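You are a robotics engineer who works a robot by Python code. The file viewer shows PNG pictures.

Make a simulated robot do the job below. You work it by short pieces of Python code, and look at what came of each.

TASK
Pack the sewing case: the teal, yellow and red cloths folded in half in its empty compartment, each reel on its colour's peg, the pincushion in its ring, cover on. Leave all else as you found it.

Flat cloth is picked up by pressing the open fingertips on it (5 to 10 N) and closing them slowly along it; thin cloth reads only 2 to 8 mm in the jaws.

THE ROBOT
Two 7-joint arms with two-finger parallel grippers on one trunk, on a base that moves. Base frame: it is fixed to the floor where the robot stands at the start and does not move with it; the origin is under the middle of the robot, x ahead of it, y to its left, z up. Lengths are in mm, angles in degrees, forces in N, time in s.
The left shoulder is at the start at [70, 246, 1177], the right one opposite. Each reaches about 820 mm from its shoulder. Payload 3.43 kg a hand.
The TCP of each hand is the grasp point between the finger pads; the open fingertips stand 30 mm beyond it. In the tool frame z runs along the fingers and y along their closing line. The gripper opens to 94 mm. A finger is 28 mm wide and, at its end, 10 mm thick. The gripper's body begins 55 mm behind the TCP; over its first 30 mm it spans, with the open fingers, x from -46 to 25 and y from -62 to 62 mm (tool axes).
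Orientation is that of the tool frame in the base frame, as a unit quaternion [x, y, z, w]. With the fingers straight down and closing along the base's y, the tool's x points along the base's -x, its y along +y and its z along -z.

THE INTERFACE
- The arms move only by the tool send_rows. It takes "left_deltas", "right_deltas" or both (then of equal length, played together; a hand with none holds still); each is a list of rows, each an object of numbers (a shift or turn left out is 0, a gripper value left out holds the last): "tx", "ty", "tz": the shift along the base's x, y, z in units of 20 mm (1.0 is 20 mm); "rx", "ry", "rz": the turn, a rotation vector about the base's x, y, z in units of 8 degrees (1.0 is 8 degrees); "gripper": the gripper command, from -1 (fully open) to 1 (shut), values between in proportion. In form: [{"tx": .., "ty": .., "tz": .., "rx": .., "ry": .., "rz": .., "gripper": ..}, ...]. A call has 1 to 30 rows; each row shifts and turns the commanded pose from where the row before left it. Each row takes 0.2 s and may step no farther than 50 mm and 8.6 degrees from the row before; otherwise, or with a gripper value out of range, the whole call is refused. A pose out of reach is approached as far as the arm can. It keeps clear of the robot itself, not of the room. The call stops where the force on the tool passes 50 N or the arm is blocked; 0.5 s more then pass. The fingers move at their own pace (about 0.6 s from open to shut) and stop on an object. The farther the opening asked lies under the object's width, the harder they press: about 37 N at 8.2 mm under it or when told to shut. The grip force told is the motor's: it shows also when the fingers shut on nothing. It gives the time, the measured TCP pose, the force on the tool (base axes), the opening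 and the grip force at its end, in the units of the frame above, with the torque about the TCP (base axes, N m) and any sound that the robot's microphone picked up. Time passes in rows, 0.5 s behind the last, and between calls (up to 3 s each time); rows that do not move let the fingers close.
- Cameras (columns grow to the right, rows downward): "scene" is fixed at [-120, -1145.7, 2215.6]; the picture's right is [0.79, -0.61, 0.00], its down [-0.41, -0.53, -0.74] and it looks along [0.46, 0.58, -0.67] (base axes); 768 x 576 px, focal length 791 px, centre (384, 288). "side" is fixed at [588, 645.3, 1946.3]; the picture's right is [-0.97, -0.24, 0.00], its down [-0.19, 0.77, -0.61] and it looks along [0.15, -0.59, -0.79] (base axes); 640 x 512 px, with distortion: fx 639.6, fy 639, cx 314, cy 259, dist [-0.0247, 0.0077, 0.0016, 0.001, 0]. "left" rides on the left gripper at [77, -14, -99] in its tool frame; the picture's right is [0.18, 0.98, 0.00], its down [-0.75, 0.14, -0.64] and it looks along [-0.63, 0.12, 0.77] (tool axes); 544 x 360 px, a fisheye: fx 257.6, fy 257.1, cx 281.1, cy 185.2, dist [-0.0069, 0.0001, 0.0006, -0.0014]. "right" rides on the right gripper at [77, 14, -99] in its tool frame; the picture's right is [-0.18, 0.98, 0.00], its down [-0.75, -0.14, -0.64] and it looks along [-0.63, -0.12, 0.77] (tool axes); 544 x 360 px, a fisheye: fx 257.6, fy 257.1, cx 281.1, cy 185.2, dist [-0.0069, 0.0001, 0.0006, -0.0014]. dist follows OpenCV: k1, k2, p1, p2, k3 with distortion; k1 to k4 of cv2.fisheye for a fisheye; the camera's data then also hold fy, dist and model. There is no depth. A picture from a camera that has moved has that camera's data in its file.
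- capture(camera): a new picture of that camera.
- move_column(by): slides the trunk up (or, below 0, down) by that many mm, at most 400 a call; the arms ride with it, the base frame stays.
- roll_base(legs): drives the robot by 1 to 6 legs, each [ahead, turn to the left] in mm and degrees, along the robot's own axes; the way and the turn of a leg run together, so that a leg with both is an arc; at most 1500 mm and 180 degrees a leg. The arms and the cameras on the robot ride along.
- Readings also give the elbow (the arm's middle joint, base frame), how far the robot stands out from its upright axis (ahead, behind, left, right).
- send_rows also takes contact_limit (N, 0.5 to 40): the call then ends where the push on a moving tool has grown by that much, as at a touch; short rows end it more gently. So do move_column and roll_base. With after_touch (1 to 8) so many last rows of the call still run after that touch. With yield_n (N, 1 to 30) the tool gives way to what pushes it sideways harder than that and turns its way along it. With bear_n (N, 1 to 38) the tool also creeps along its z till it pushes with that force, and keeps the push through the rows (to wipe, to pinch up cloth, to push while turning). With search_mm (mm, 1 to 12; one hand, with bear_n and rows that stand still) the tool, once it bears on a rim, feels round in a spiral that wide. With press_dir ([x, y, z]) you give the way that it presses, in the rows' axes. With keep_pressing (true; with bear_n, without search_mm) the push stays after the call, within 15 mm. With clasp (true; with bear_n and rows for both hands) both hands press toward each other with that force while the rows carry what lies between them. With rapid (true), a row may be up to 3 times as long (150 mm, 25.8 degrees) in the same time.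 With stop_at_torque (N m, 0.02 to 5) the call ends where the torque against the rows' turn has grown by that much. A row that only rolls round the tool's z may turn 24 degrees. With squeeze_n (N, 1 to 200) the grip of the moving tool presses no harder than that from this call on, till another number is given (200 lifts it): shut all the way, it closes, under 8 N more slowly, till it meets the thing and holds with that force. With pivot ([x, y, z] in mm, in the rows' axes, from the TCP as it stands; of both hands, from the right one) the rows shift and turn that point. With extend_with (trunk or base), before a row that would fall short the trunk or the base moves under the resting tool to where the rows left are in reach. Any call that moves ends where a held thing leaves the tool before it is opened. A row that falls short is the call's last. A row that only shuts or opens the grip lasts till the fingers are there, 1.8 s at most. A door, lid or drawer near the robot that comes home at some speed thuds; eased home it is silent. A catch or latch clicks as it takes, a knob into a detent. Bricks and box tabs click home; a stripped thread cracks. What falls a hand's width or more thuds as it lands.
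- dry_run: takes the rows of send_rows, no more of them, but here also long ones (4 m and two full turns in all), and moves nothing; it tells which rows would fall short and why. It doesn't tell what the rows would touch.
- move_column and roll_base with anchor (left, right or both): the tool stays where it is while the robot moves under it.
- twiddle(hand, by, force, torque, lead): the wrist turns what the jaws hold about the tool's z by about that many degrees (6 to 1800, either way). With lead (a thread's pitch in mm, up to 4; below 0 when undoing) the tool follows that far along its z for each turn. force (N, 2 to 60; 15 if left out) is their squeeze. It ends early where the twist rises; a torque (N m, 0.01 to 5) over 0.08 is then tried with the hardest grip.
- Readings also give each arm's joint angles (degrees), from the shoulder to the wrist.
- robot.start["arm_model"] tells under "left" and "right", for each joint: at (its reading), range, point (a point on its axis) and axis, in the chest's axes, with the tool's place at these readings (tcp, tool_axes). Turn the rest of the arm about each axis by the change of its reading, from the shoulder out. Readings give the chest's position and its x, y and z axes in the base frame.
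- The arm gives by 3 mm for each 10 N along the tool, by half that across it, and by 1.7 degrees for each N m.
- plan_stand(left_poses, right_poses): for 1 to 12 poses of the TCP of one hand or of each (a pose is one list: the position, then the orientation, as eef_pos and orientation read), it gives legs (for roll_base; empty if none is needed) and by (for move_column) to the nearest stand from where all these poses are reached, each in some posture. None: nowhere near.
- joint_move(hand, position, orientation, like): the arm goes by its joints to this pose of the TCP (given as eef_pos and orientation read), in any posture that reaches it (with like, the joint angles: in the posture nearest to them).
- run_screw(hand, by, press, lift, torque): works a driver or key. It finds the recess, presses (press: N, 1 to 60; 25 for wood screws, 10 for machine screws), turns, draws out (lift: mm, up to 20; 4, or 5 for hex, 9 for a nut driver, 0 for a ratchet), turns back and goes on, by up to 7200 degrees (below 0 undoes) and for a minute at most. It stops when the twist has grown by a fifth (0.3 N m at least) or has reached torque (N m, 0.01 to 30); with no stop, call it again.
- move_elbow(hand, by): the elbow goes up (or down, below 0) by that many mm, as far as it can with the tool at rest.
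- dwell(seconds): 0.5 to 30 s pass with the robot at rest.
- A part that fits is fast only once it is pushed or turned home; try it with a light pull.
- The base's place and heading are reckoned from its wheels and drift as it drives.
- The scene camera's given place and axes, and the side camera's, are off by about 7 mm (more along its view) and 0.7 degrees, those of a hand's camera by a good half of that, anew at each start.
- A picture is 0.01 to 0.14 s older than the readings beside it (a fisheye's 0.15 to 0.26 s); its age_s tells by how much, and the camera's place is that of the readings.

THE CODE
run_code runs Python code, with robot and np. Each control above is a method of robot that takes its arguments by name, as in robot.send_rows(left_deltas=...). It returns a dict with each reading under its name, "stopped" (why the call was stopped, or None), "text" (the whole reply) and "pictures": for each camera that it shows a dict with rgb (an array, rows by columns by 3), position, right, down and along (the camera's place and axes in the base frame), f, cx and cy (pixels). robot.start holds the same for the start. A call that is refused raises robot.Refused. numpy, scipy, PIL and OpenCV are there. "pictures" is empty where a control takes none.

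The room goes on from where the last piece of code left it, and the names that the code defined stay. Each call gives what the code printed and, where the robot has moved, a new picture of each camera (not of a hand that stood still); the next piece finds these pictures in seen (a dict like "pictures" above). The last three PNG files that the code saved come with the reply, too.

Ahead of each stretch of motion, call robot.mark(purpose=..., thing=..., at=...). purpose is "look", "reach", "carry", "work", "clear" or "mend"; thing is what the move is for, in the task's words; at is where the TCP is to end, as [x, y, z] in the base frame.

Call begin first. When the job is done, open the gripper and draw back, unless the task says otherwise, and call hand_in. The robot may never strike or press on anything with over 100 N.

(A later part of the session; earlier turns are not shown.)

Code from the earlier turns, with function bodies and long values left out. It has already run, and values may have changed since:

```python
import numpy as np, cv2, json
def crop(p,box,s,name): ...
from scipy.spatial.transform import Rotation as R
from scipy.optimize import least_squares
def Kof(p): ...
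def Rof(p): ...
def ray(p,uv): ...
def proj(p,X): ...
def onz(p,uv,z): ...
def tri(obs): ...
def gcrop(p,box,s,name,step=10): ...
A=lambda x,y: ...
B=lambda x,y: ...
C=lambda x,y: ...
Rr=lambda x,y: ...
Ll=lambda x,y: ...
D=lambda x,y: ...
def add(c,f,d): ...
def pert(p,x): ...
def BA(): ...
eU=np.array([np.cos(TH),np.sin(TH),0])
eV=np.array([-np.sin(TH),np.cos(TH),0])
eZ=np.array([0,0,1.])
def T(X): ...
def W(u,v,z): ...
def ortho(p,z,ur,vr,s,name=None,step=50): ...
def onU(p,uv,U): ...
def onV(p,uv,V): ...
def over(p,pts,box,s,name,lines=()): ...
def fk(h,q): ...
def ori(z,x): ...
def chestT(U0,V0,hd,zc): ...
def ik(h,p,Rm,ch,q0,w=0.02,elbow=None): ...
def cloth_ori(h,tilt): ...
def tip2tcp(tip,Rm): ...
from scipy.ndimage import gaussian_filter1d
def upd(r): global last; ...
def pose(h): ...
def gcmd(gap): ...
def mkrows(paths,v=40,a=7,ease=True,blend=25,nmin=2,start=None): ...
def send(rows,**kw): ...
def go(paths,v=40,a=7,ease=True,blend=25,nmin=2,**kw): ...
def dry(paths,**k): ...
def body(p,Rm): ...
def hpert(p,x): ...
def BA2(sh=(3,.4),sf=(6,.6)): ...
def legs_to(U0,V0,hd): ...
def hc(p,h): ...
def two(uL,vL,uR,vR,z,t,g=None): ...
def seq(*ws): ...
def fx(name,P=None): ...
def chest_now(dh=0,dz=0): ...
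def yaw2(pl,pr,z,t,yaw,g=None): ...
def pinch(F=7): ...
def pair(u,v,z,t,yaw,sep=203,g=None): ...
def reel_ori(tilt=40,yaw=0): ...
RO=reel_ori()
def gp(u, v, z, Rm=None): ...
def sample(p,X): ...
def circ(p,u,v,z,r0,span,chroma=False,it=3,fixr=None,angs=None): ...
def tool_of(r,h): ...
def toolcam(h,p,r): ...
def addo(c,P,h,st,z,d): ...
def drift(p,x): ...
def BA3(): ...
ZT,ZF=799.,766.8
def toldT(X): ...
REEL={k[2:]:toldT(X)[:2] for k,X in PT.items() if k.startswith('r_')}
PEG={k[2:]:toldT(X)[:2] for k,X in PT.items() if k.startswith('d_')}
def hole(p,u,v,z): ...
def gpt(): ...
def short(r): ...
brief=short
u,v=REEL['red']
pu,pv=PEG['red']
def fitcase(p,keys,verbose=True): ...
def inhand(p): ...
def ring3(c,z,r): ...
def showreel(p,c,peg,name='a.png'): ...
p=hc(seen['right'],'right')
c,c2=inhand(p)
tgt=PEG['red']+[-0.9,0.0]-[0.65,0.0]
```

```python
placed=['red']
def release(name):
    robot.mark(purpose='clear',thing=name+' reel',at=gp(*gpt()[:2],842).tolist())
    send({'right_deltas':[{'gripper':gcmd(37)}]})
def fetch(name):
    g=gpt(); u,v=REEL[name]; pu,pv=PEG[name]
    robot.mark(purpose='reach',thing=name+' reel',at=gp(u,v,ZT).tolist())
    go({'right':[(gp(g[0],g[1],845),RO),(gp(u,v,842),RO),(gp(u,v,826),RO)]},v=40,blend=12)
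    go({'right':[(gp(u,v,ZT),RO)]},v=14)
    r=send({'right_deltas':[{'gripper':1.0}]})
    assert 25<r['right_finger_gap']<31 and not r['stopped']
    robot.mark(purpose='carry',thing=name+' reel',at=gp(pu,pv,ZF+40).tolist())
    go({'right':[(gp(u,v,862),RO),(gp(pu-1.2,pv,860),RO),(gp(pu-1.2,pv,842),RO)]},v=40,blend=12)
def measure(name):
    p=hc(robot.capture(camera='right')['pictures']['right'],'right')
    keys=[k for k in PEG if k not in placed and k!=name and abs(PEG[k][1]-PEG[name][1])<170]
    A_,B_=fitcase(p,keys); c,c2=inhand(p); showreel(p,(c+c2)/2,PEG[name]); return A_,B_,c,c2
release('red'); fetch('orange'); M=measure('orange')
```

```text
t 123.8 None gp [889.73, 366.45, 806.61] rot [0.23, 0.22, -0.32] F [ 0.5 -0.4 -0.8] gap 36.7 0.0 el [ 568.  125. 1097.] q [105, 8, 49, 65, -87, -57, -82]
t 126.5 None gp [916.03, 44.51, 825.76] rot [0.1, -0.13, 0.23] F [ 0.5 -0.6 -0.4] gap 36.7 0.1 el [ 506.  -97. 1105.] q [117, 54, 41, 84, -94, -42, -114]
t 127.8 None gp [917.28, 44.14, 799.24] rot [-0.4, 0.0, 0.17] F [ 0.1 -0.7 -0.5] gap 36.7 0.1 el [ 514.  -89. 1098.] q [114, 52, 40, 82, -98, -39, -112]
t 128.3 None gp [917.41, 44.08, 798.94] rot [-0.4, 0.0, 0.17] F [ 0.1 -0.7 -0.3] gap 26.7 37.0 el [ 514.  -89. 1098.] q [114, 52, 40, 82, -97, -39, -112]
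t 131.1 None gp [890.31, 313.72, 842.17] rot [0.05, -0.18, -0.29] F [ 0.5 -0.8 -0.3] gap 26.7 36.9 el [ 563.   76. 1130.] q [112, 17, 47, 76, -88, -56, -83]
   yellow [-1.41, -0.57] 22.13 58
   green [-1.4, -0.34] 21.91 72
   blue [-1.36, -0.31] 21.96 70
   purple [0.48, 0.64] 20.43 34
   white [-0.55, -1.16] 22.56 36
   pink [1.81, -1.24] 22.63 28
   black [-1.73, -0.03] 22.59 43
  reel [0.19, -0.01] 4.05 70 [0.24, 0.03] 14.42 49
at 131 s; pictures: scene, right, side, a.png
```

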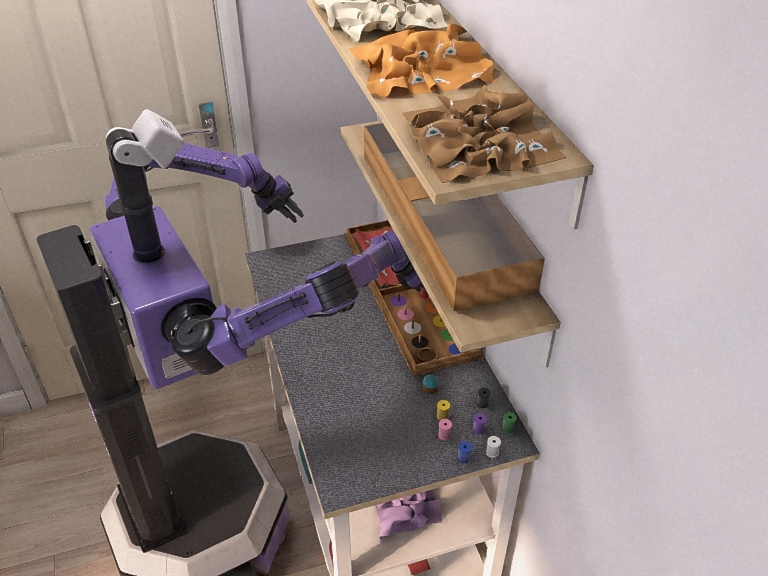

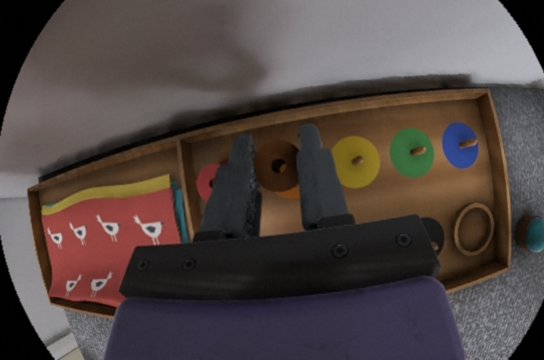

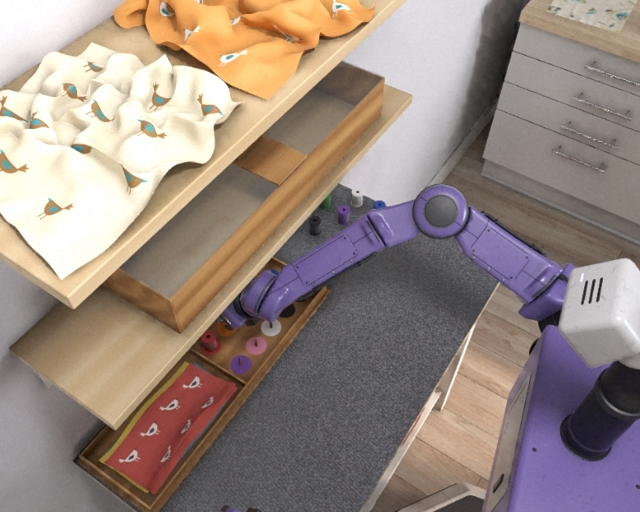

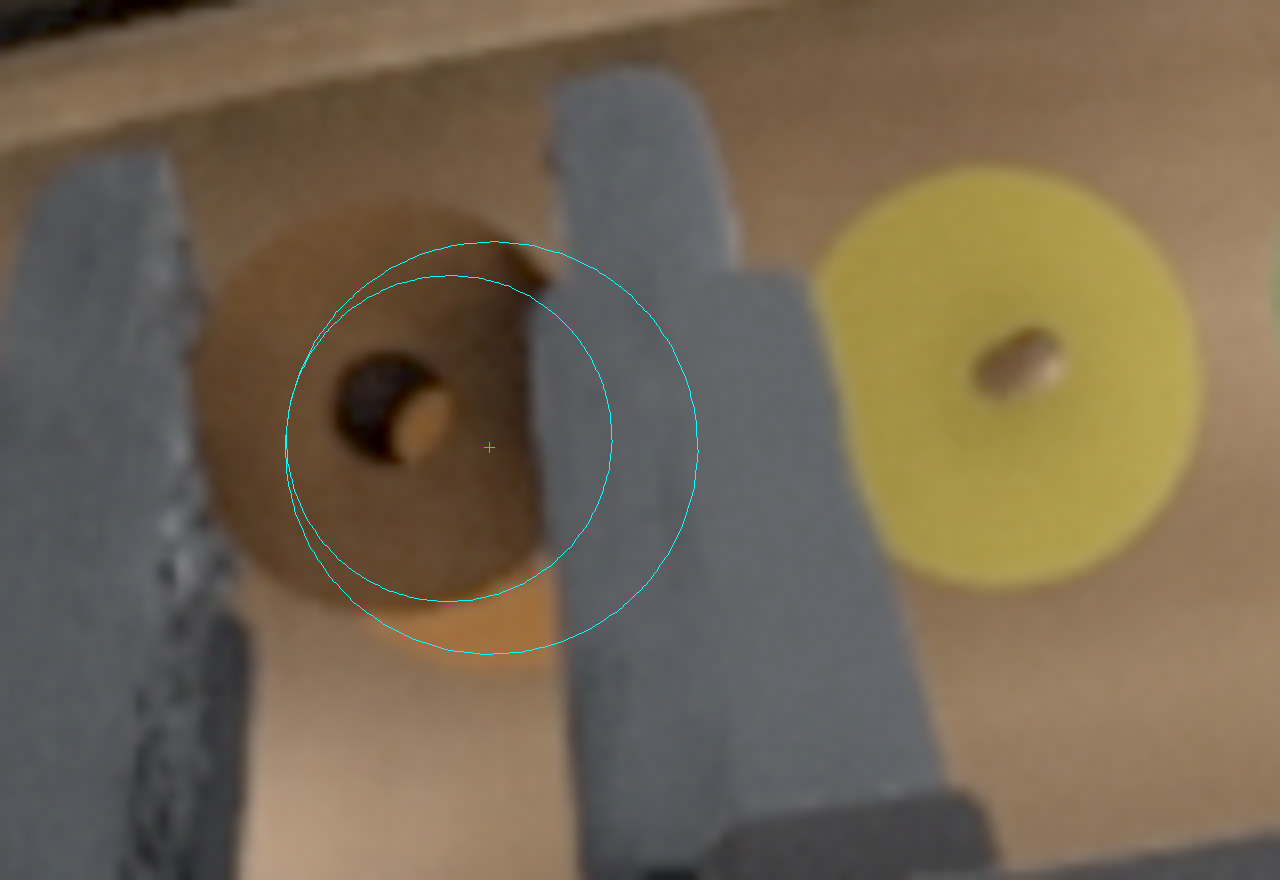

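```python
def bottom(p,c):
    g=gpt(); z=g[2]-40; an=np.radians(np.arange(20,111,5)); rs=np.arange(1.2,7,.1)
    X=(c[0]+np.cos(an)[:,None]*rs)[...,None]*eU+(c[1]+np.sin(an)[:,None]*rs)[...,None]*eV+z*eZ
    I=gaussian_filter1d(sample(p,X).sum(-1),2,axis=1,mode='nearest'); gr=-np.gradient(I,axis=1); j=gr.argmax(1)
    P=np.c_[np.cos(an),np.sin(an)]*rs[j][:,None]
    s=least_squares(lambda x:np.r_[np.linalg.norm(P-x,axis=1)-4.0,.25*x],[0,0],loss='soft_l1',f_scale=.3); return s.x,float(np.median(gr.max(1)))
def insert(name,off,c,db,zend=805.3):
    g=gpt(); tgt=PEG[name]+off-(c-g[:2])-db; print('  target',tgt,'from',g[:2])
    return go({'right':[(gp(*tgt,g[2]-3.5),RO),(gp(*tgt,zend),RO)]},v=5,blend=0,contact_limit=4)
p=hc(seen['right'],'right'); db,q=bottom(p,M[2]); print(db,q)
r=insert('orange',np.array([-1.4,-0.5]),M[2],np.clip(db,-1.5,1.5)*.7)
```

```text
[0.3 0.3] 7.2163393388714
  target [889.5 312.1] from [890.3 313.7]
t 133.1 None gp [890.34, 312.18, 806.92] rot [0.27, 0.16, 0.31] F [ 0.7 -0.1  1.4] gap 26.7 37.2 el [ 568.   79. 1111.] q [109, 17, 46, 75, -92, -54, -82]
at 133 s; pictures: scene, right, side
```

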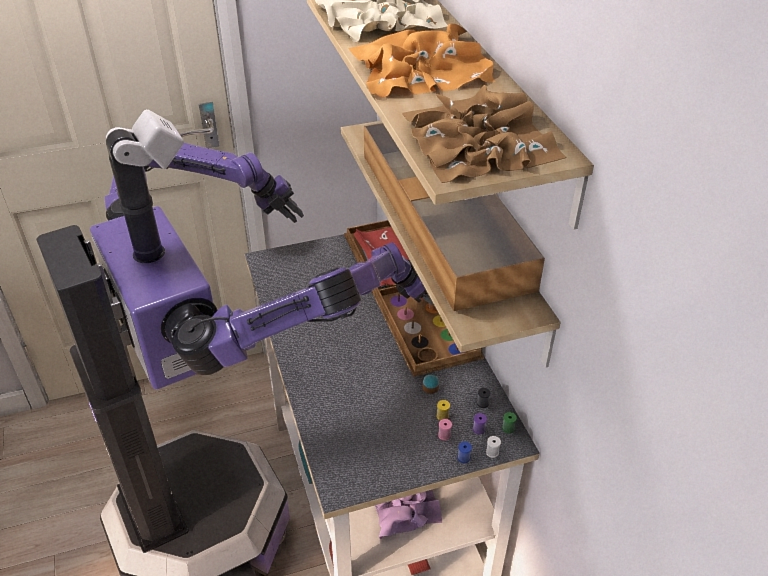

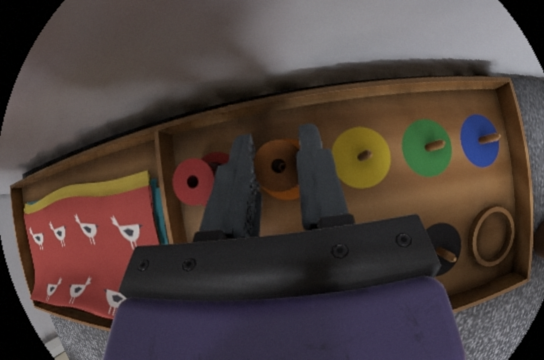

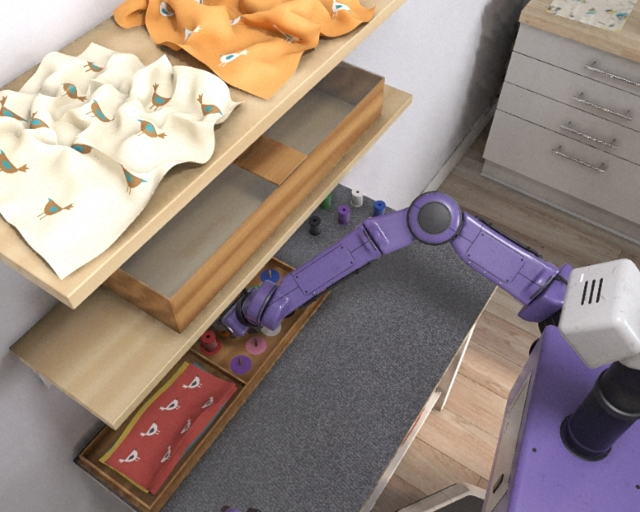

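```python
def measure(name,keys):
    p=hc(robot.capture(camera='right')['pictures']['right'],'right'); offs=[]
    for k in keys:
        c,r,n=circ(p,*PEG[k],ZF,21.9,3); print('  ',k,np.round(c-PEG[k],2).tolist(),round(r,2),n)
        if n>=48 and abs(r-22)<.5: offs.append(c-PEG[k])
    off=np.median(offs,axis=0) if offs else np.array([-1.2,-.4])
    c,c2=inhand(p); db,q=bottom(p,c); print('  off',off,'bottom',db,round(q,1)); showreel(p,c,PEG[name]+off)
    assert np.linalg.norm(c-c2)<.9 and np.linalg.norm(off)<3.5 and np.linalg.norm(c-gpt()[:2])<3.5
    return off,c,(np.clip(db,-1.2,1.2)*.7 if q>2 else np.zeros(2))
def cycle(prev,name,keys):
    assert gpt()[2]<808.5
    release(prev); placed.append(prev); fetch(name); off,c,db=measure(name,keys); return insert(name,off,c,db,805.8)
r=cycle('orange','yellow',['green','blue'])
```

```text
t 133.6 None gp [890.52, 312.25, 804.42] rot [0.27, 0.16, 0.31] F [ 0.1 -0.8 -0.3] gap 36.7 0.0 el [ 569.   79. 1111.] q [108, 17, 46, 75, -92, -53, -82]
t 136.6 None gp [783.93, -32.57, 826.65] rot [-0.06, -0.05, -0.07] F [-0.  -0.4 -0.3] gap 36.7 0.0 el [ 363. -197. 1014.] q [146, 96, 27, 115, -107, -63, -118]
t 137.9 None gp [785.29, -33.15, 799.54] rot [-0.22, 0.03, -0.01] F [ 0.3 -0.6 -0.6] gap 36.7 0.1 el [ 370. -197. 1023.] q [144, 93, 23, 113, -112, -57, -116]
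t 138.4 None gp [785.42, -33.21, 799.24] rot [-0.22, 0.03, -0.01] F [ 0.1 -0.6 -0.7] gap 26.8 37.4 el [ 370. -197. 1024.] q [144, 92, 23, 113, -112, -57, -116]
t 141.4 None gp [890.05, 258.54, 842.47] rot [0.12, -0.16, -0.15] F [ 0.3 -1.  -0.2] gap 26.7 37.0 el [ 555.   34. 1141.] q [116, 25, 44, 83, -91, -53, -85]
   green [-0.81, -0.7] 21.93 55
   blue [-0.74, -0.92] 22.04 72
  reel [1.13, -0.16] 3.82 58 [1.13, -0.09] 14.24 56
  off [-0.8 -0.8] bottom [-1.4 -0.2] 8.1
  target [891.  258.2] from [890.  258.5]
t 143.5 None gp [891.81, 258.2, 808.2] rot [0.05, -0.4, -0.17] F [ 0.7 -0.2  2.4] gap 26.7 37.2 el [ 561.   42. 1126.] q [113, 24, 42, 81, -95, -49, -82]
at 144 s; pictures: scene, right, side, a.png
```

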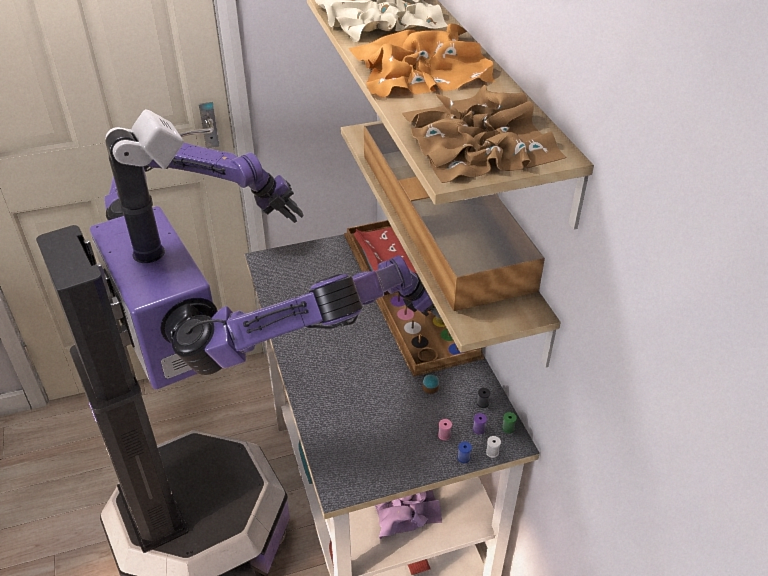

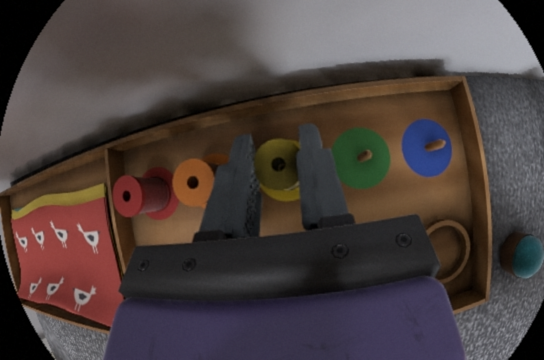

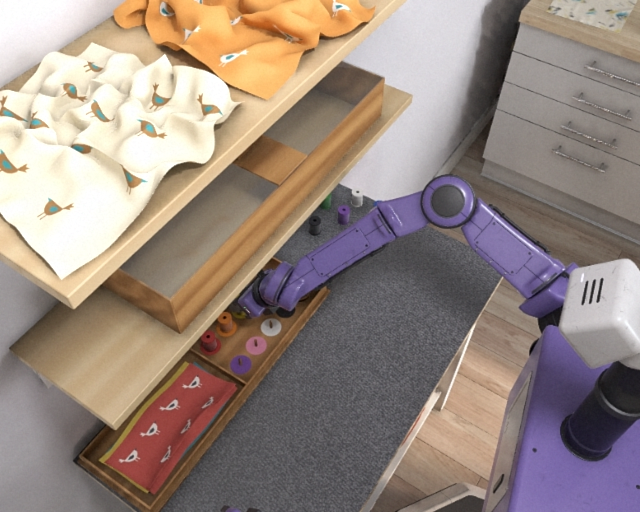

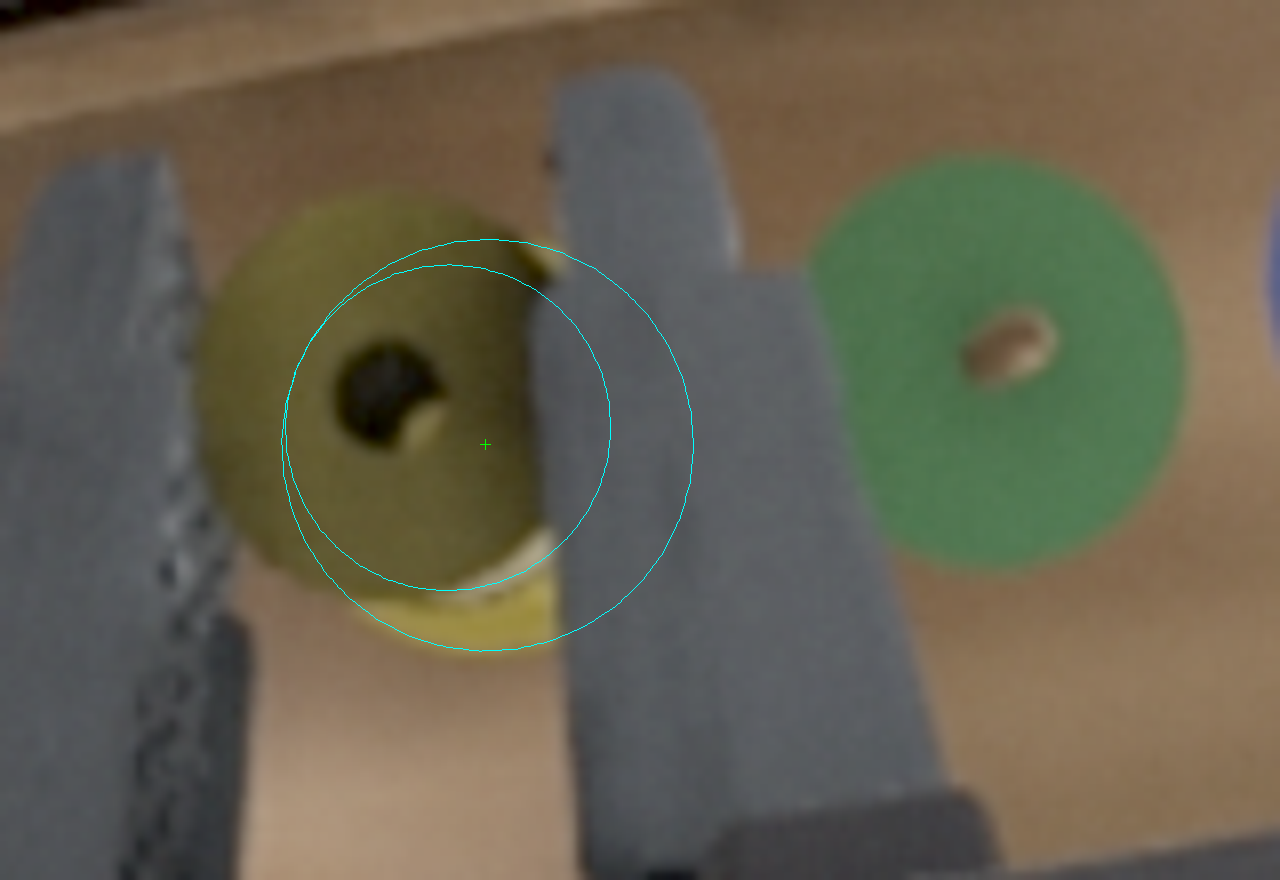

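```python
def cycle(prev,name,keys):
    assert gpt()[2]<809.5
    release(prev); placed.append(prev); fetch(name); off,c,db=measure(name,keys); return insert(name,off,c,db,806.3)
r=cycle('yellow','green',['blue'])
```

```text
t 144.2 None gp [891.52, 258.26, 805.44] rot [0.2, -0.0, -0.1] F [-0.1 -0.8 -0.7] gap 36.7 0.0 el [ 562.   43. 1125.] q [112, 24, 42, 81, -95, -49, -82]
t 148.2 None gp [916.0, -112.08, 826.03] rot [-0.11, 0.05, 0.03] F [ 0.1 -0.3 -0.5] gap 36.7 0.1 el [ 467. -142. 1084.] q [118, 66, 39, 72, -74, -37, -152]
t 149.5 None gp [915.33, -112.0, 799.23] rot [-0.11, 0.05, 0.03] F [ 0.2 -0.8 -0.5] gap 36.7 0.1 el [ 473. -137. 1078.] q [115, 65, 38, 71, -75, -32, -152]
t 150.1 None gp [915.5, -112.16, 798.83] rot [-0.11, 0.05, 0.03] F [ 0.1 -0.8 -0.6] gap 27.8 36.4 el [ 474. -137. 1078.] q [115, 65, 38, 71, -75, -32, -152]
t 153.0 None gp [892.16, 205.15, 843.33] rot [-0.11, 0.05, 0.03] F [ 0.1 -0.3 -0.8] gap 27.8 37.2 el [ 543.   -5. 1144.] q [119, 33, 40, 87, -93, -50, -89]
   blue [-0.05, -0.36] 21.88 55
  reel [1.62, -0.07] 4.04 67 [1.58, 0.04] 14.42 52
  off [-0.1 -0.4] bottom [-0.   0.4] 6.6
  target [891.3 204. ] from [892.2 205.2]
t 155.2 None gp [891.09, 203.64, 806.88] rot [0.31, -0.24, 0.04] F [ 0.7 -0.7  0.9] gap 27.8 37.6 el [ 551.   -1. 1128.] q [115, 32, 40, 87, -100, -47, -85]
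at 155 s; pictures: scene, right, side, a.png
```

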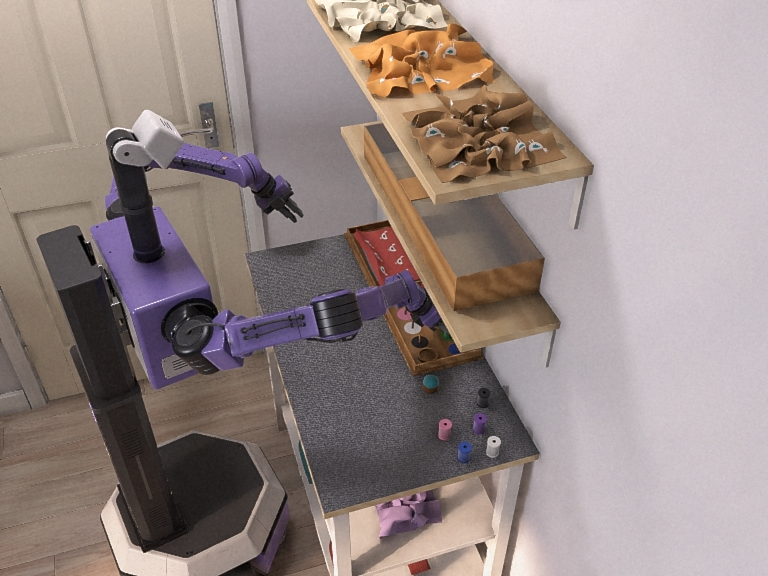

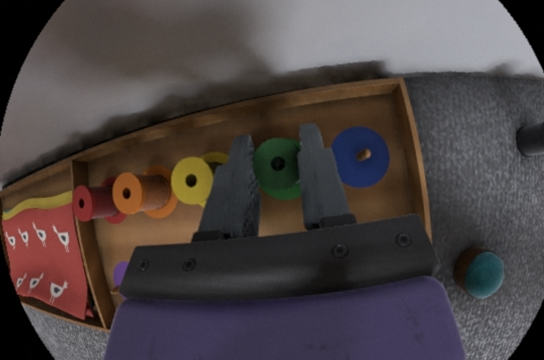

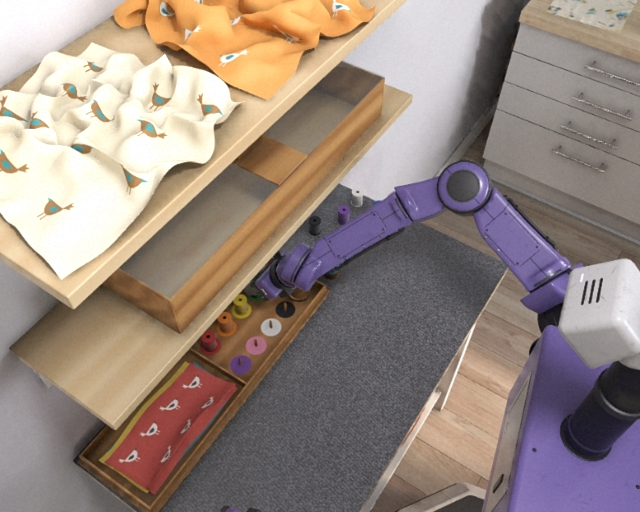

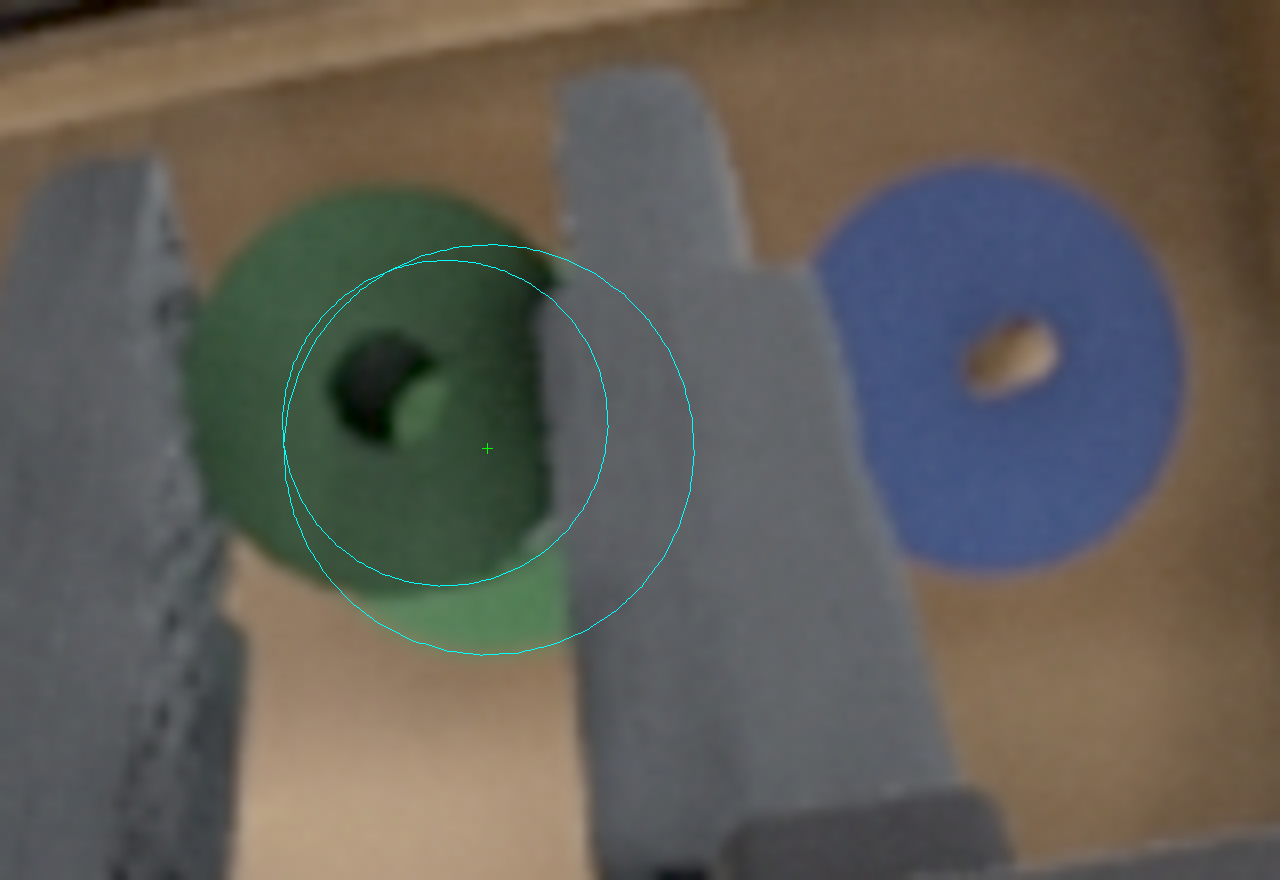

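```python
p=hc(seen['right'],'right'); c,r_,n=circ(p,*PEG['blue'],ZF,21.9,3); OFFB=c-PEG['blue']; print(OFFB,r_,n)
for name in('blue','white','pink'):
    g=gpt(); u,v=REEL[name]
    dry({'right':[(gp(g[0],g[1],845),RO),(gp(u,v,842),RO),(gp(u,v,ZT),RO),(gp(u,v,862),RO)]},v=40,blend=12)
```

```text
[-0.9 -0.4] 21.949951551360254 60
15 rows: every row is in reach
15 rows: every row is in reach
13 rows: every row is in reach
at 155 s; pictures: scene, side
```

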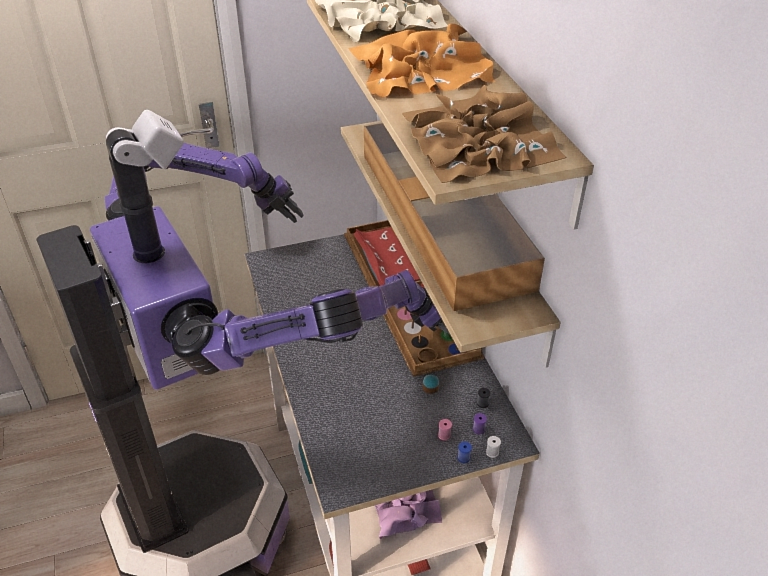

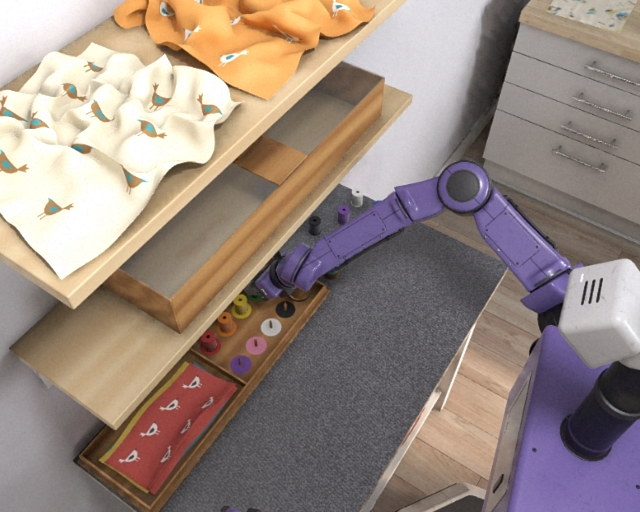

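```python
def measure(name,keys,default=(-.8,-.4)):
    p=hc(robot.capture(camera='right')['pictures']['right'],'right'); offs=[]
    for k in keys:
        c,r,n=circ(p,*PEG[k],ZF,21.9,3); print('  ',k,np.round(c-PEG[k],2).tolist(),round(r,2),n)
        if n>=44 and abs(r-22)<.5: offs.append(c-PEG[k])
    off=np.median(offs,axis=0) if offs else np.array(default)
    c,c2=inhand(p); db,q=bottom(p,c); print('  off',off,'bottom',db,round(q,1)); showreel(p,c,PEG[name]+off)
    assert np.linalg.norm(c-c2)<.9 and np.linalg.norm(off)<3.5 and np.linalg.norm(c-gpt()[:2])<3.5
    return off,c,(np.clip(db,-1.2,1.2)*.7 if q>2 else np.zeros(2))
r=cycle('green','blue',[])
```

```text
t 155.7 None gp [891.0, 203.58, 805.28] rot [0.2, -0.26, 0.0] F [ 0.5 -0.7 -0.5] gap 36.9 0.1 el [ 552.   -1. 1127.] q [115, 32, 40, 87, -100, -47, -84]
t 158.9 None gp [787.03, -157.03, 826.77] rot [0.13, 0.51, 0.16] F [ 0.3 -0.6 -0.4] gap 36.9 0.1 el [ 325. -195.  959.] q [148, 110, 36, 100, -96, -67, -149]
t 160.1 None gp [787.68, -157.92, 799.09] rot [-0.18, -0.33, -0.26] F [ 0.2 -0.5 -0.5] gap 36.9 0.2 el [ 322. -194.  956.] q [148, 110, 32, 100, -100, -61, -149]
t 160.7 None gp [787.73, -158.09, 798.67] rot [-0.1, -0.2, -0.22] F [ 0.4 -0.7 -0.1] gap 27.7 37.1 el [ 322. -194.  956.] q [148, 110, 32, 100, -100, -61, -149]
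t 163.6 None gp [892.85, 151.0, 842.49] rot [-0.19, -0.33, 0.1] F [ 0.7 -0.6 -0.4] gap 27.7 37.0 el [ 529.  -40. 1145.] q [122, 40, 37, 90, -96, -46, -93]
  reel [0.92, -0.06] 4.07 66 [1.0, 0.06] 14.45 55
  off [-0.8 -0.4] bottom [0.2 0.3] 6.2
  target [892. 150.] from [892.9 151. ]
t 165.9 None gp [892.37, 149.83, 806.73] rot [-0.05, 0.1, 0.19] F [ 0.5 -0.8  0.4] gap 27.7 37.6 el [ 537.  -36. 1129.] q [118, 39, 37, 89, -101, -44, -90]
at 166 s; pictures: scene, right, side, a.png
```

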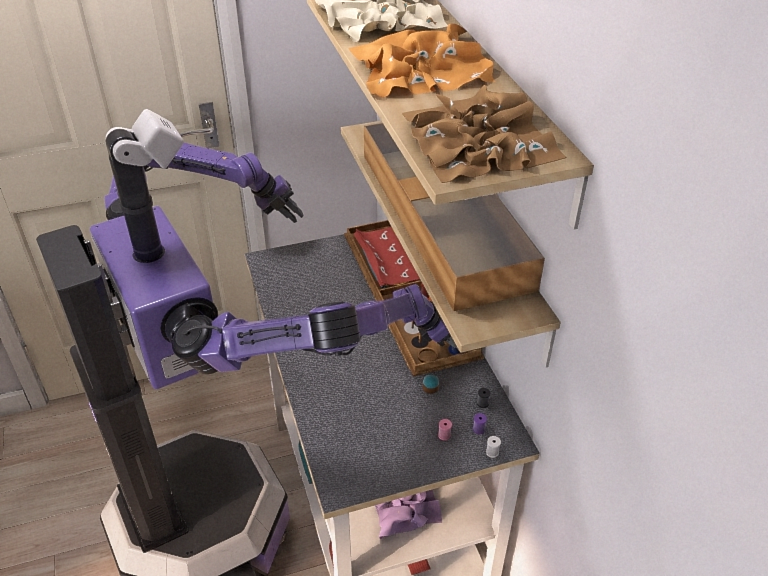

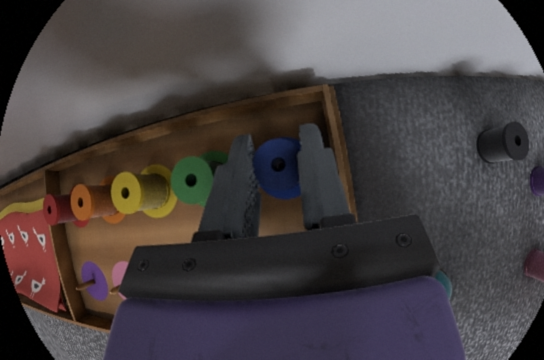

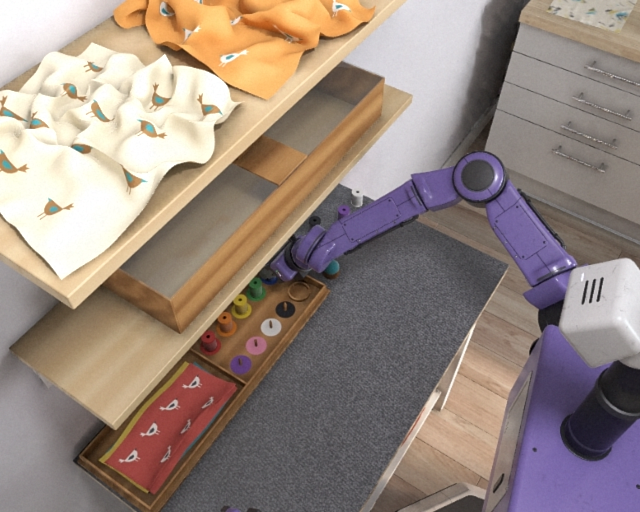

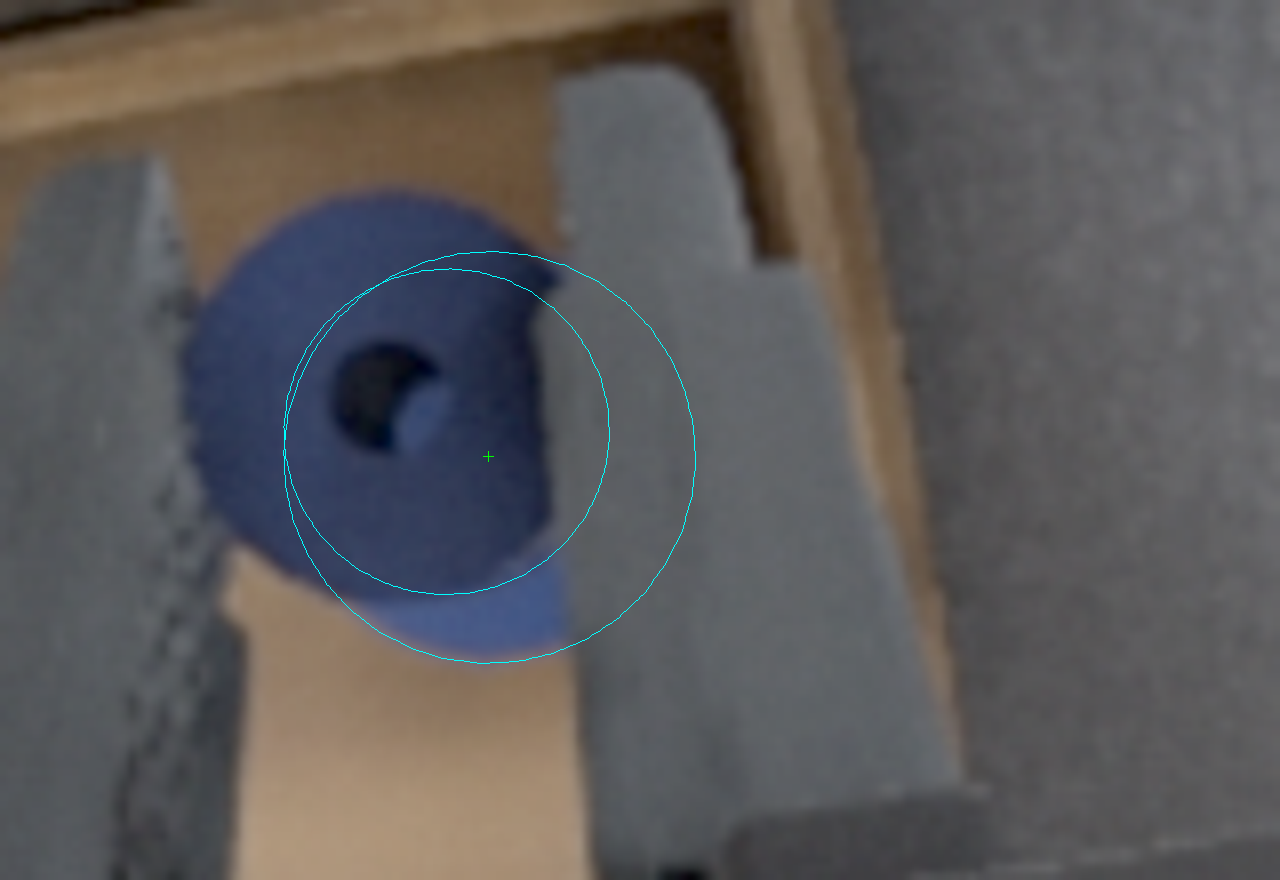

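```python
r=cycle('blue','purple',['pink','white','black'])
```

```text
t 166.5 None gp [892.51, 149.73, 805.33] rot [-0.11, 0.05, 0.03] F [ 0.6 -0.8 -0.6] gap 37.7 0.0 el [ 538.  -36. 1128.] q [117, 39, 37, 89, -101, -44, -90]
t 168.8 None gp [849.79, -94.2, 826.83] rot [-0.05, 0.1, 0.19] F [ 0.5 -0.6 -0.5] gap 37.7 0.1 el [ 407. -181. 1070.] q [140, 80, 25, 94, -93, -44, -135]
t 170.1 None gp [850.5, -94.69, 798.72] rot [0.4, 0.14, -0.38] F [ 0.2 -0.7 -0.1] gap 37.7 0.0 el [ 417. -176. 1074.] q [135, 78, 24, 92, -96, -38, -133]
t 170.6 None gp [850.63, -94.74, 798.72] rot [0.36, 0.14, -0.28] F [ 0.2 -0.6  0. ] gap 27.1 37.5 el [ 417. -176. 1074.] q [135, 78, 24, 92, -96, -38, -133]
t 174.3 None gp [809.49, 366.74, 842.15] rot [-0.03, -0.04, 0.18] F [ 0.2 -0.7 -0.5] gap 27.1 37.3 el [ 552.  100. 1157.] q [118, 12, 47, 89, -88, -63, -66]
   pink [-0.85, -1.71] 22.15 58
   white [-0.79, -1.51] 22.29 72
   black [-0.87, -1.83] 21.95 70
  reel [0.91, 0.11] 4.0 61 [1.02, 0.11] 14.53 47
  off [-0.8 -1.7] bottom [0.1 0.1] 5.2
  target [808.7 364.2] from [809.5 366.7]
t 176.9 None gp [808.91, 364.26, 806.75] rot [-0.13, -0.06, 0.14] F [ 1.1 -0.3  2.1] gap 27.1 36.7 el [ 558.  105. 1140.] q [114, 11, 46, 88, -93, -61, -62]
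at 177 s; pictures: scene, right, side, a.png
```

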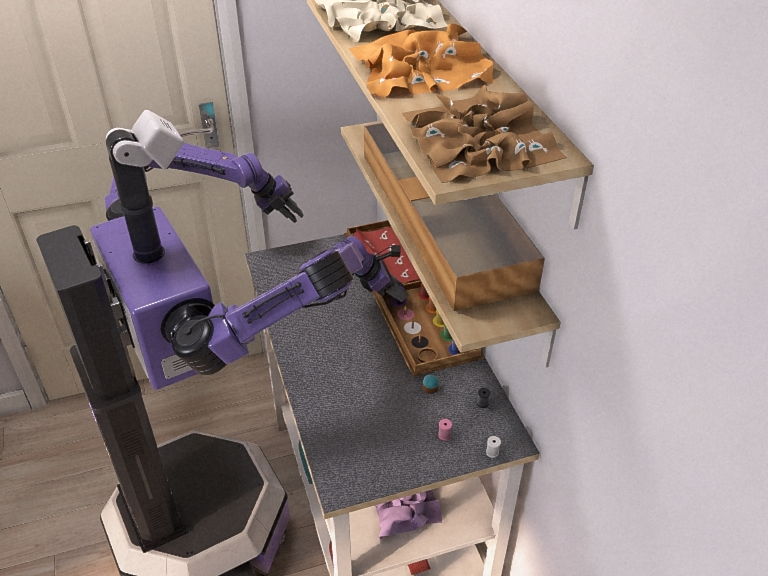

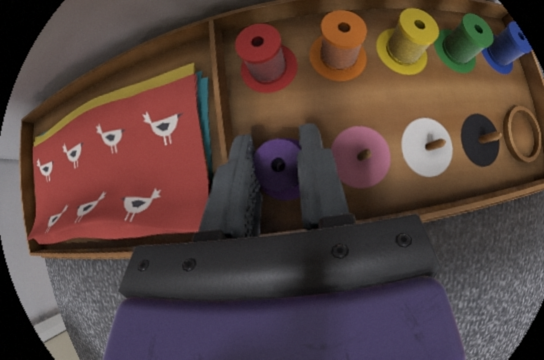

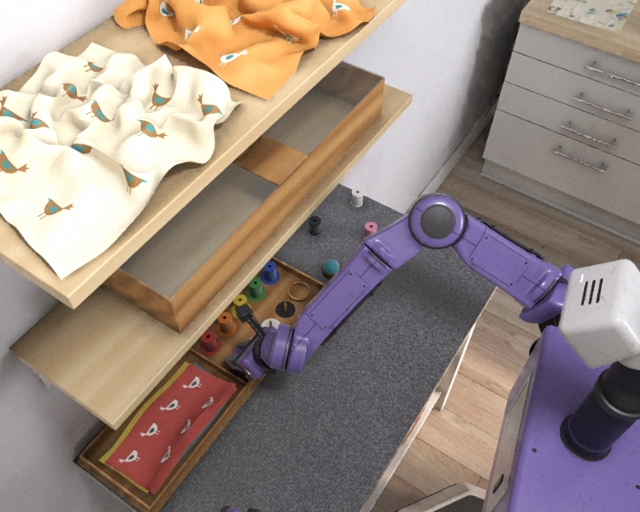

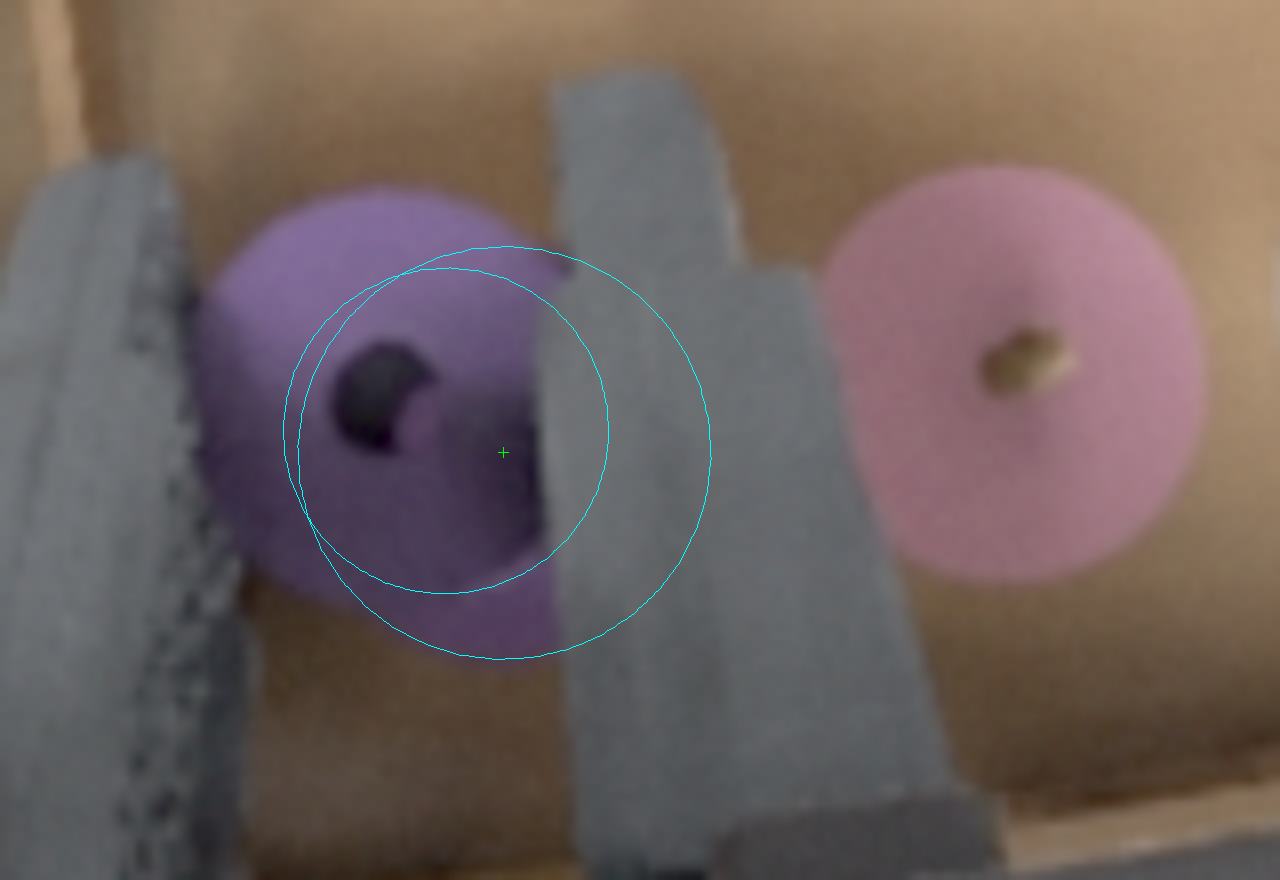

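```python
r=cycle('purple','pink',['white','black'])
assert not r['stopped']
r=cycle('pink','white',['black'])
```

```text
t 177.5 None gp [808.53, 363.52, 805.25] rot [-0.08, -0.09, -0.34] F [ 0.6 -0.4 -0.3] gap 37.1 0.0 el [ 558.  106. 1139.] q [114, 11, 45, 88, -93, -61, -62]
t 181.1 None gp [768.9, -85.89, 827.22] rot [0.08, 0.13, 0.48] F [ 0.1 -0.8 -0.3] gap 37.1 0.0 el [ 321. -194.  953.] q [148, 111, 34, 113, -104, -70, -134]
t 182.5 None gp [770.12, -86.38, 798.83] rot [0.03, 0.08, -0.04] F [ 0.1 -0.8 -0.3] gap 37.1 0.0 el [ 321. -194.  954.] q [147, 110, 29, 112, -108, -65, -133]
t 183.8 None gp [770.48, -86.46, 799.63] rot [0.03, 0.08, -0.04] F [ 0.1 -0.8 -0.5] gap 26.8 36.4 el [ 322. -193.  951.] q [148, 111, 29, 112, -108, -66, -134]
t 187.1 None gp [809.94, 312.17, 842.05] rot [-0.06, -0.05, -0.07] F [ 0.3 -0.8 -0.4] gap 26.8 36.9 el [ 549.   49. 1160.] q [120, 22, 46, 97, -94, -63, -66]
   white [-0.51, -1.09] 22.03 57
   black [-0.59, -0.82] 21.75 72
  reel [-0.31, 0.04] 3.94 56 [-0.23, -0.06] 14.65 44
  off [-0.6 -1. ] bottom [-0.1  0.2] 6.9
  target [811.  310.9] from [809.9 312.2]
t 189.2 None gp [811.79, 310.9, 806.66] rot [-0.12, -0.1, -0.23] F [ 0.2 -1.  -0.4] gap 26.8 37.0 el [ 557.   59. 1145.] q [116, 20, 44, 96, -99, -60, -63]
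t 189.8 None gp [811.02, 311.25, 805.36] rot [-0.12, -0.1, -0.23] F [ 0.3 -1.2 -0.3] gap 36.9 0.0 el [ 557.   59. 1144.] q [116, 20, 44, 96, -99, -60, -62]
t 193.3 None gp [854.14, -164.13, 827.84] rot [0.16, -0.01, 0.01] F [ 0.6 -0.6  0. ] gap 36.9 0.1 el [ 397. -187. 1059.] q [141, 83, 25, 84, -81, -43, -154]
t 194.7 None gp [854.01, -163.76, 798.04] rot [0.16, -0.01, 0.01] F [ 0.3 -0.8 -0.3] gap 36.9 0.0 el [ 406. -182. 1063.] q [136, 81, 23, 82, -82, -36, -155]
t 195.2 None gp [854.1, -163.72, 797.74] rot [0.16, -0.01, 0.01] F [ 0.5 -0.4 -0.3] gap 27.6 37.1 el [ 406. -182. 1063.] q [136, 81, 23, 82, -82, -36, -155]
t 198.7 None gp [810.48, 258.46, 842.44] rot [-0.43, -0.0, -0.08] F [ 0.2 -0.6 -0.4] gap 27.5 36.9 el [ 537.    7. 1167.] q [124, 30, 42, 104, -97, -60, -68]
   black [-0.46, -0.73] 21.78 55
  reel [1.34, 0.11] 3.98 62 [1.37, 0.09] 14.71 48
  off [-0.5 -0.7] bottom [-0.  0.] 11.8
  target [810.3 256.8] from [810.5 258.5]
t 200.9 None gp [810.73, 256.79, 806.47] rot [-0.03, -0.19, -0.08] F [ 0.4 -0.7 -0.3] gap 27.5 37.1 el [ 547.   11. 1148.] q [119, 30, 41, 102, -104, -58, -64]
at 201 s; pictures: scene, right, side, a.png
```

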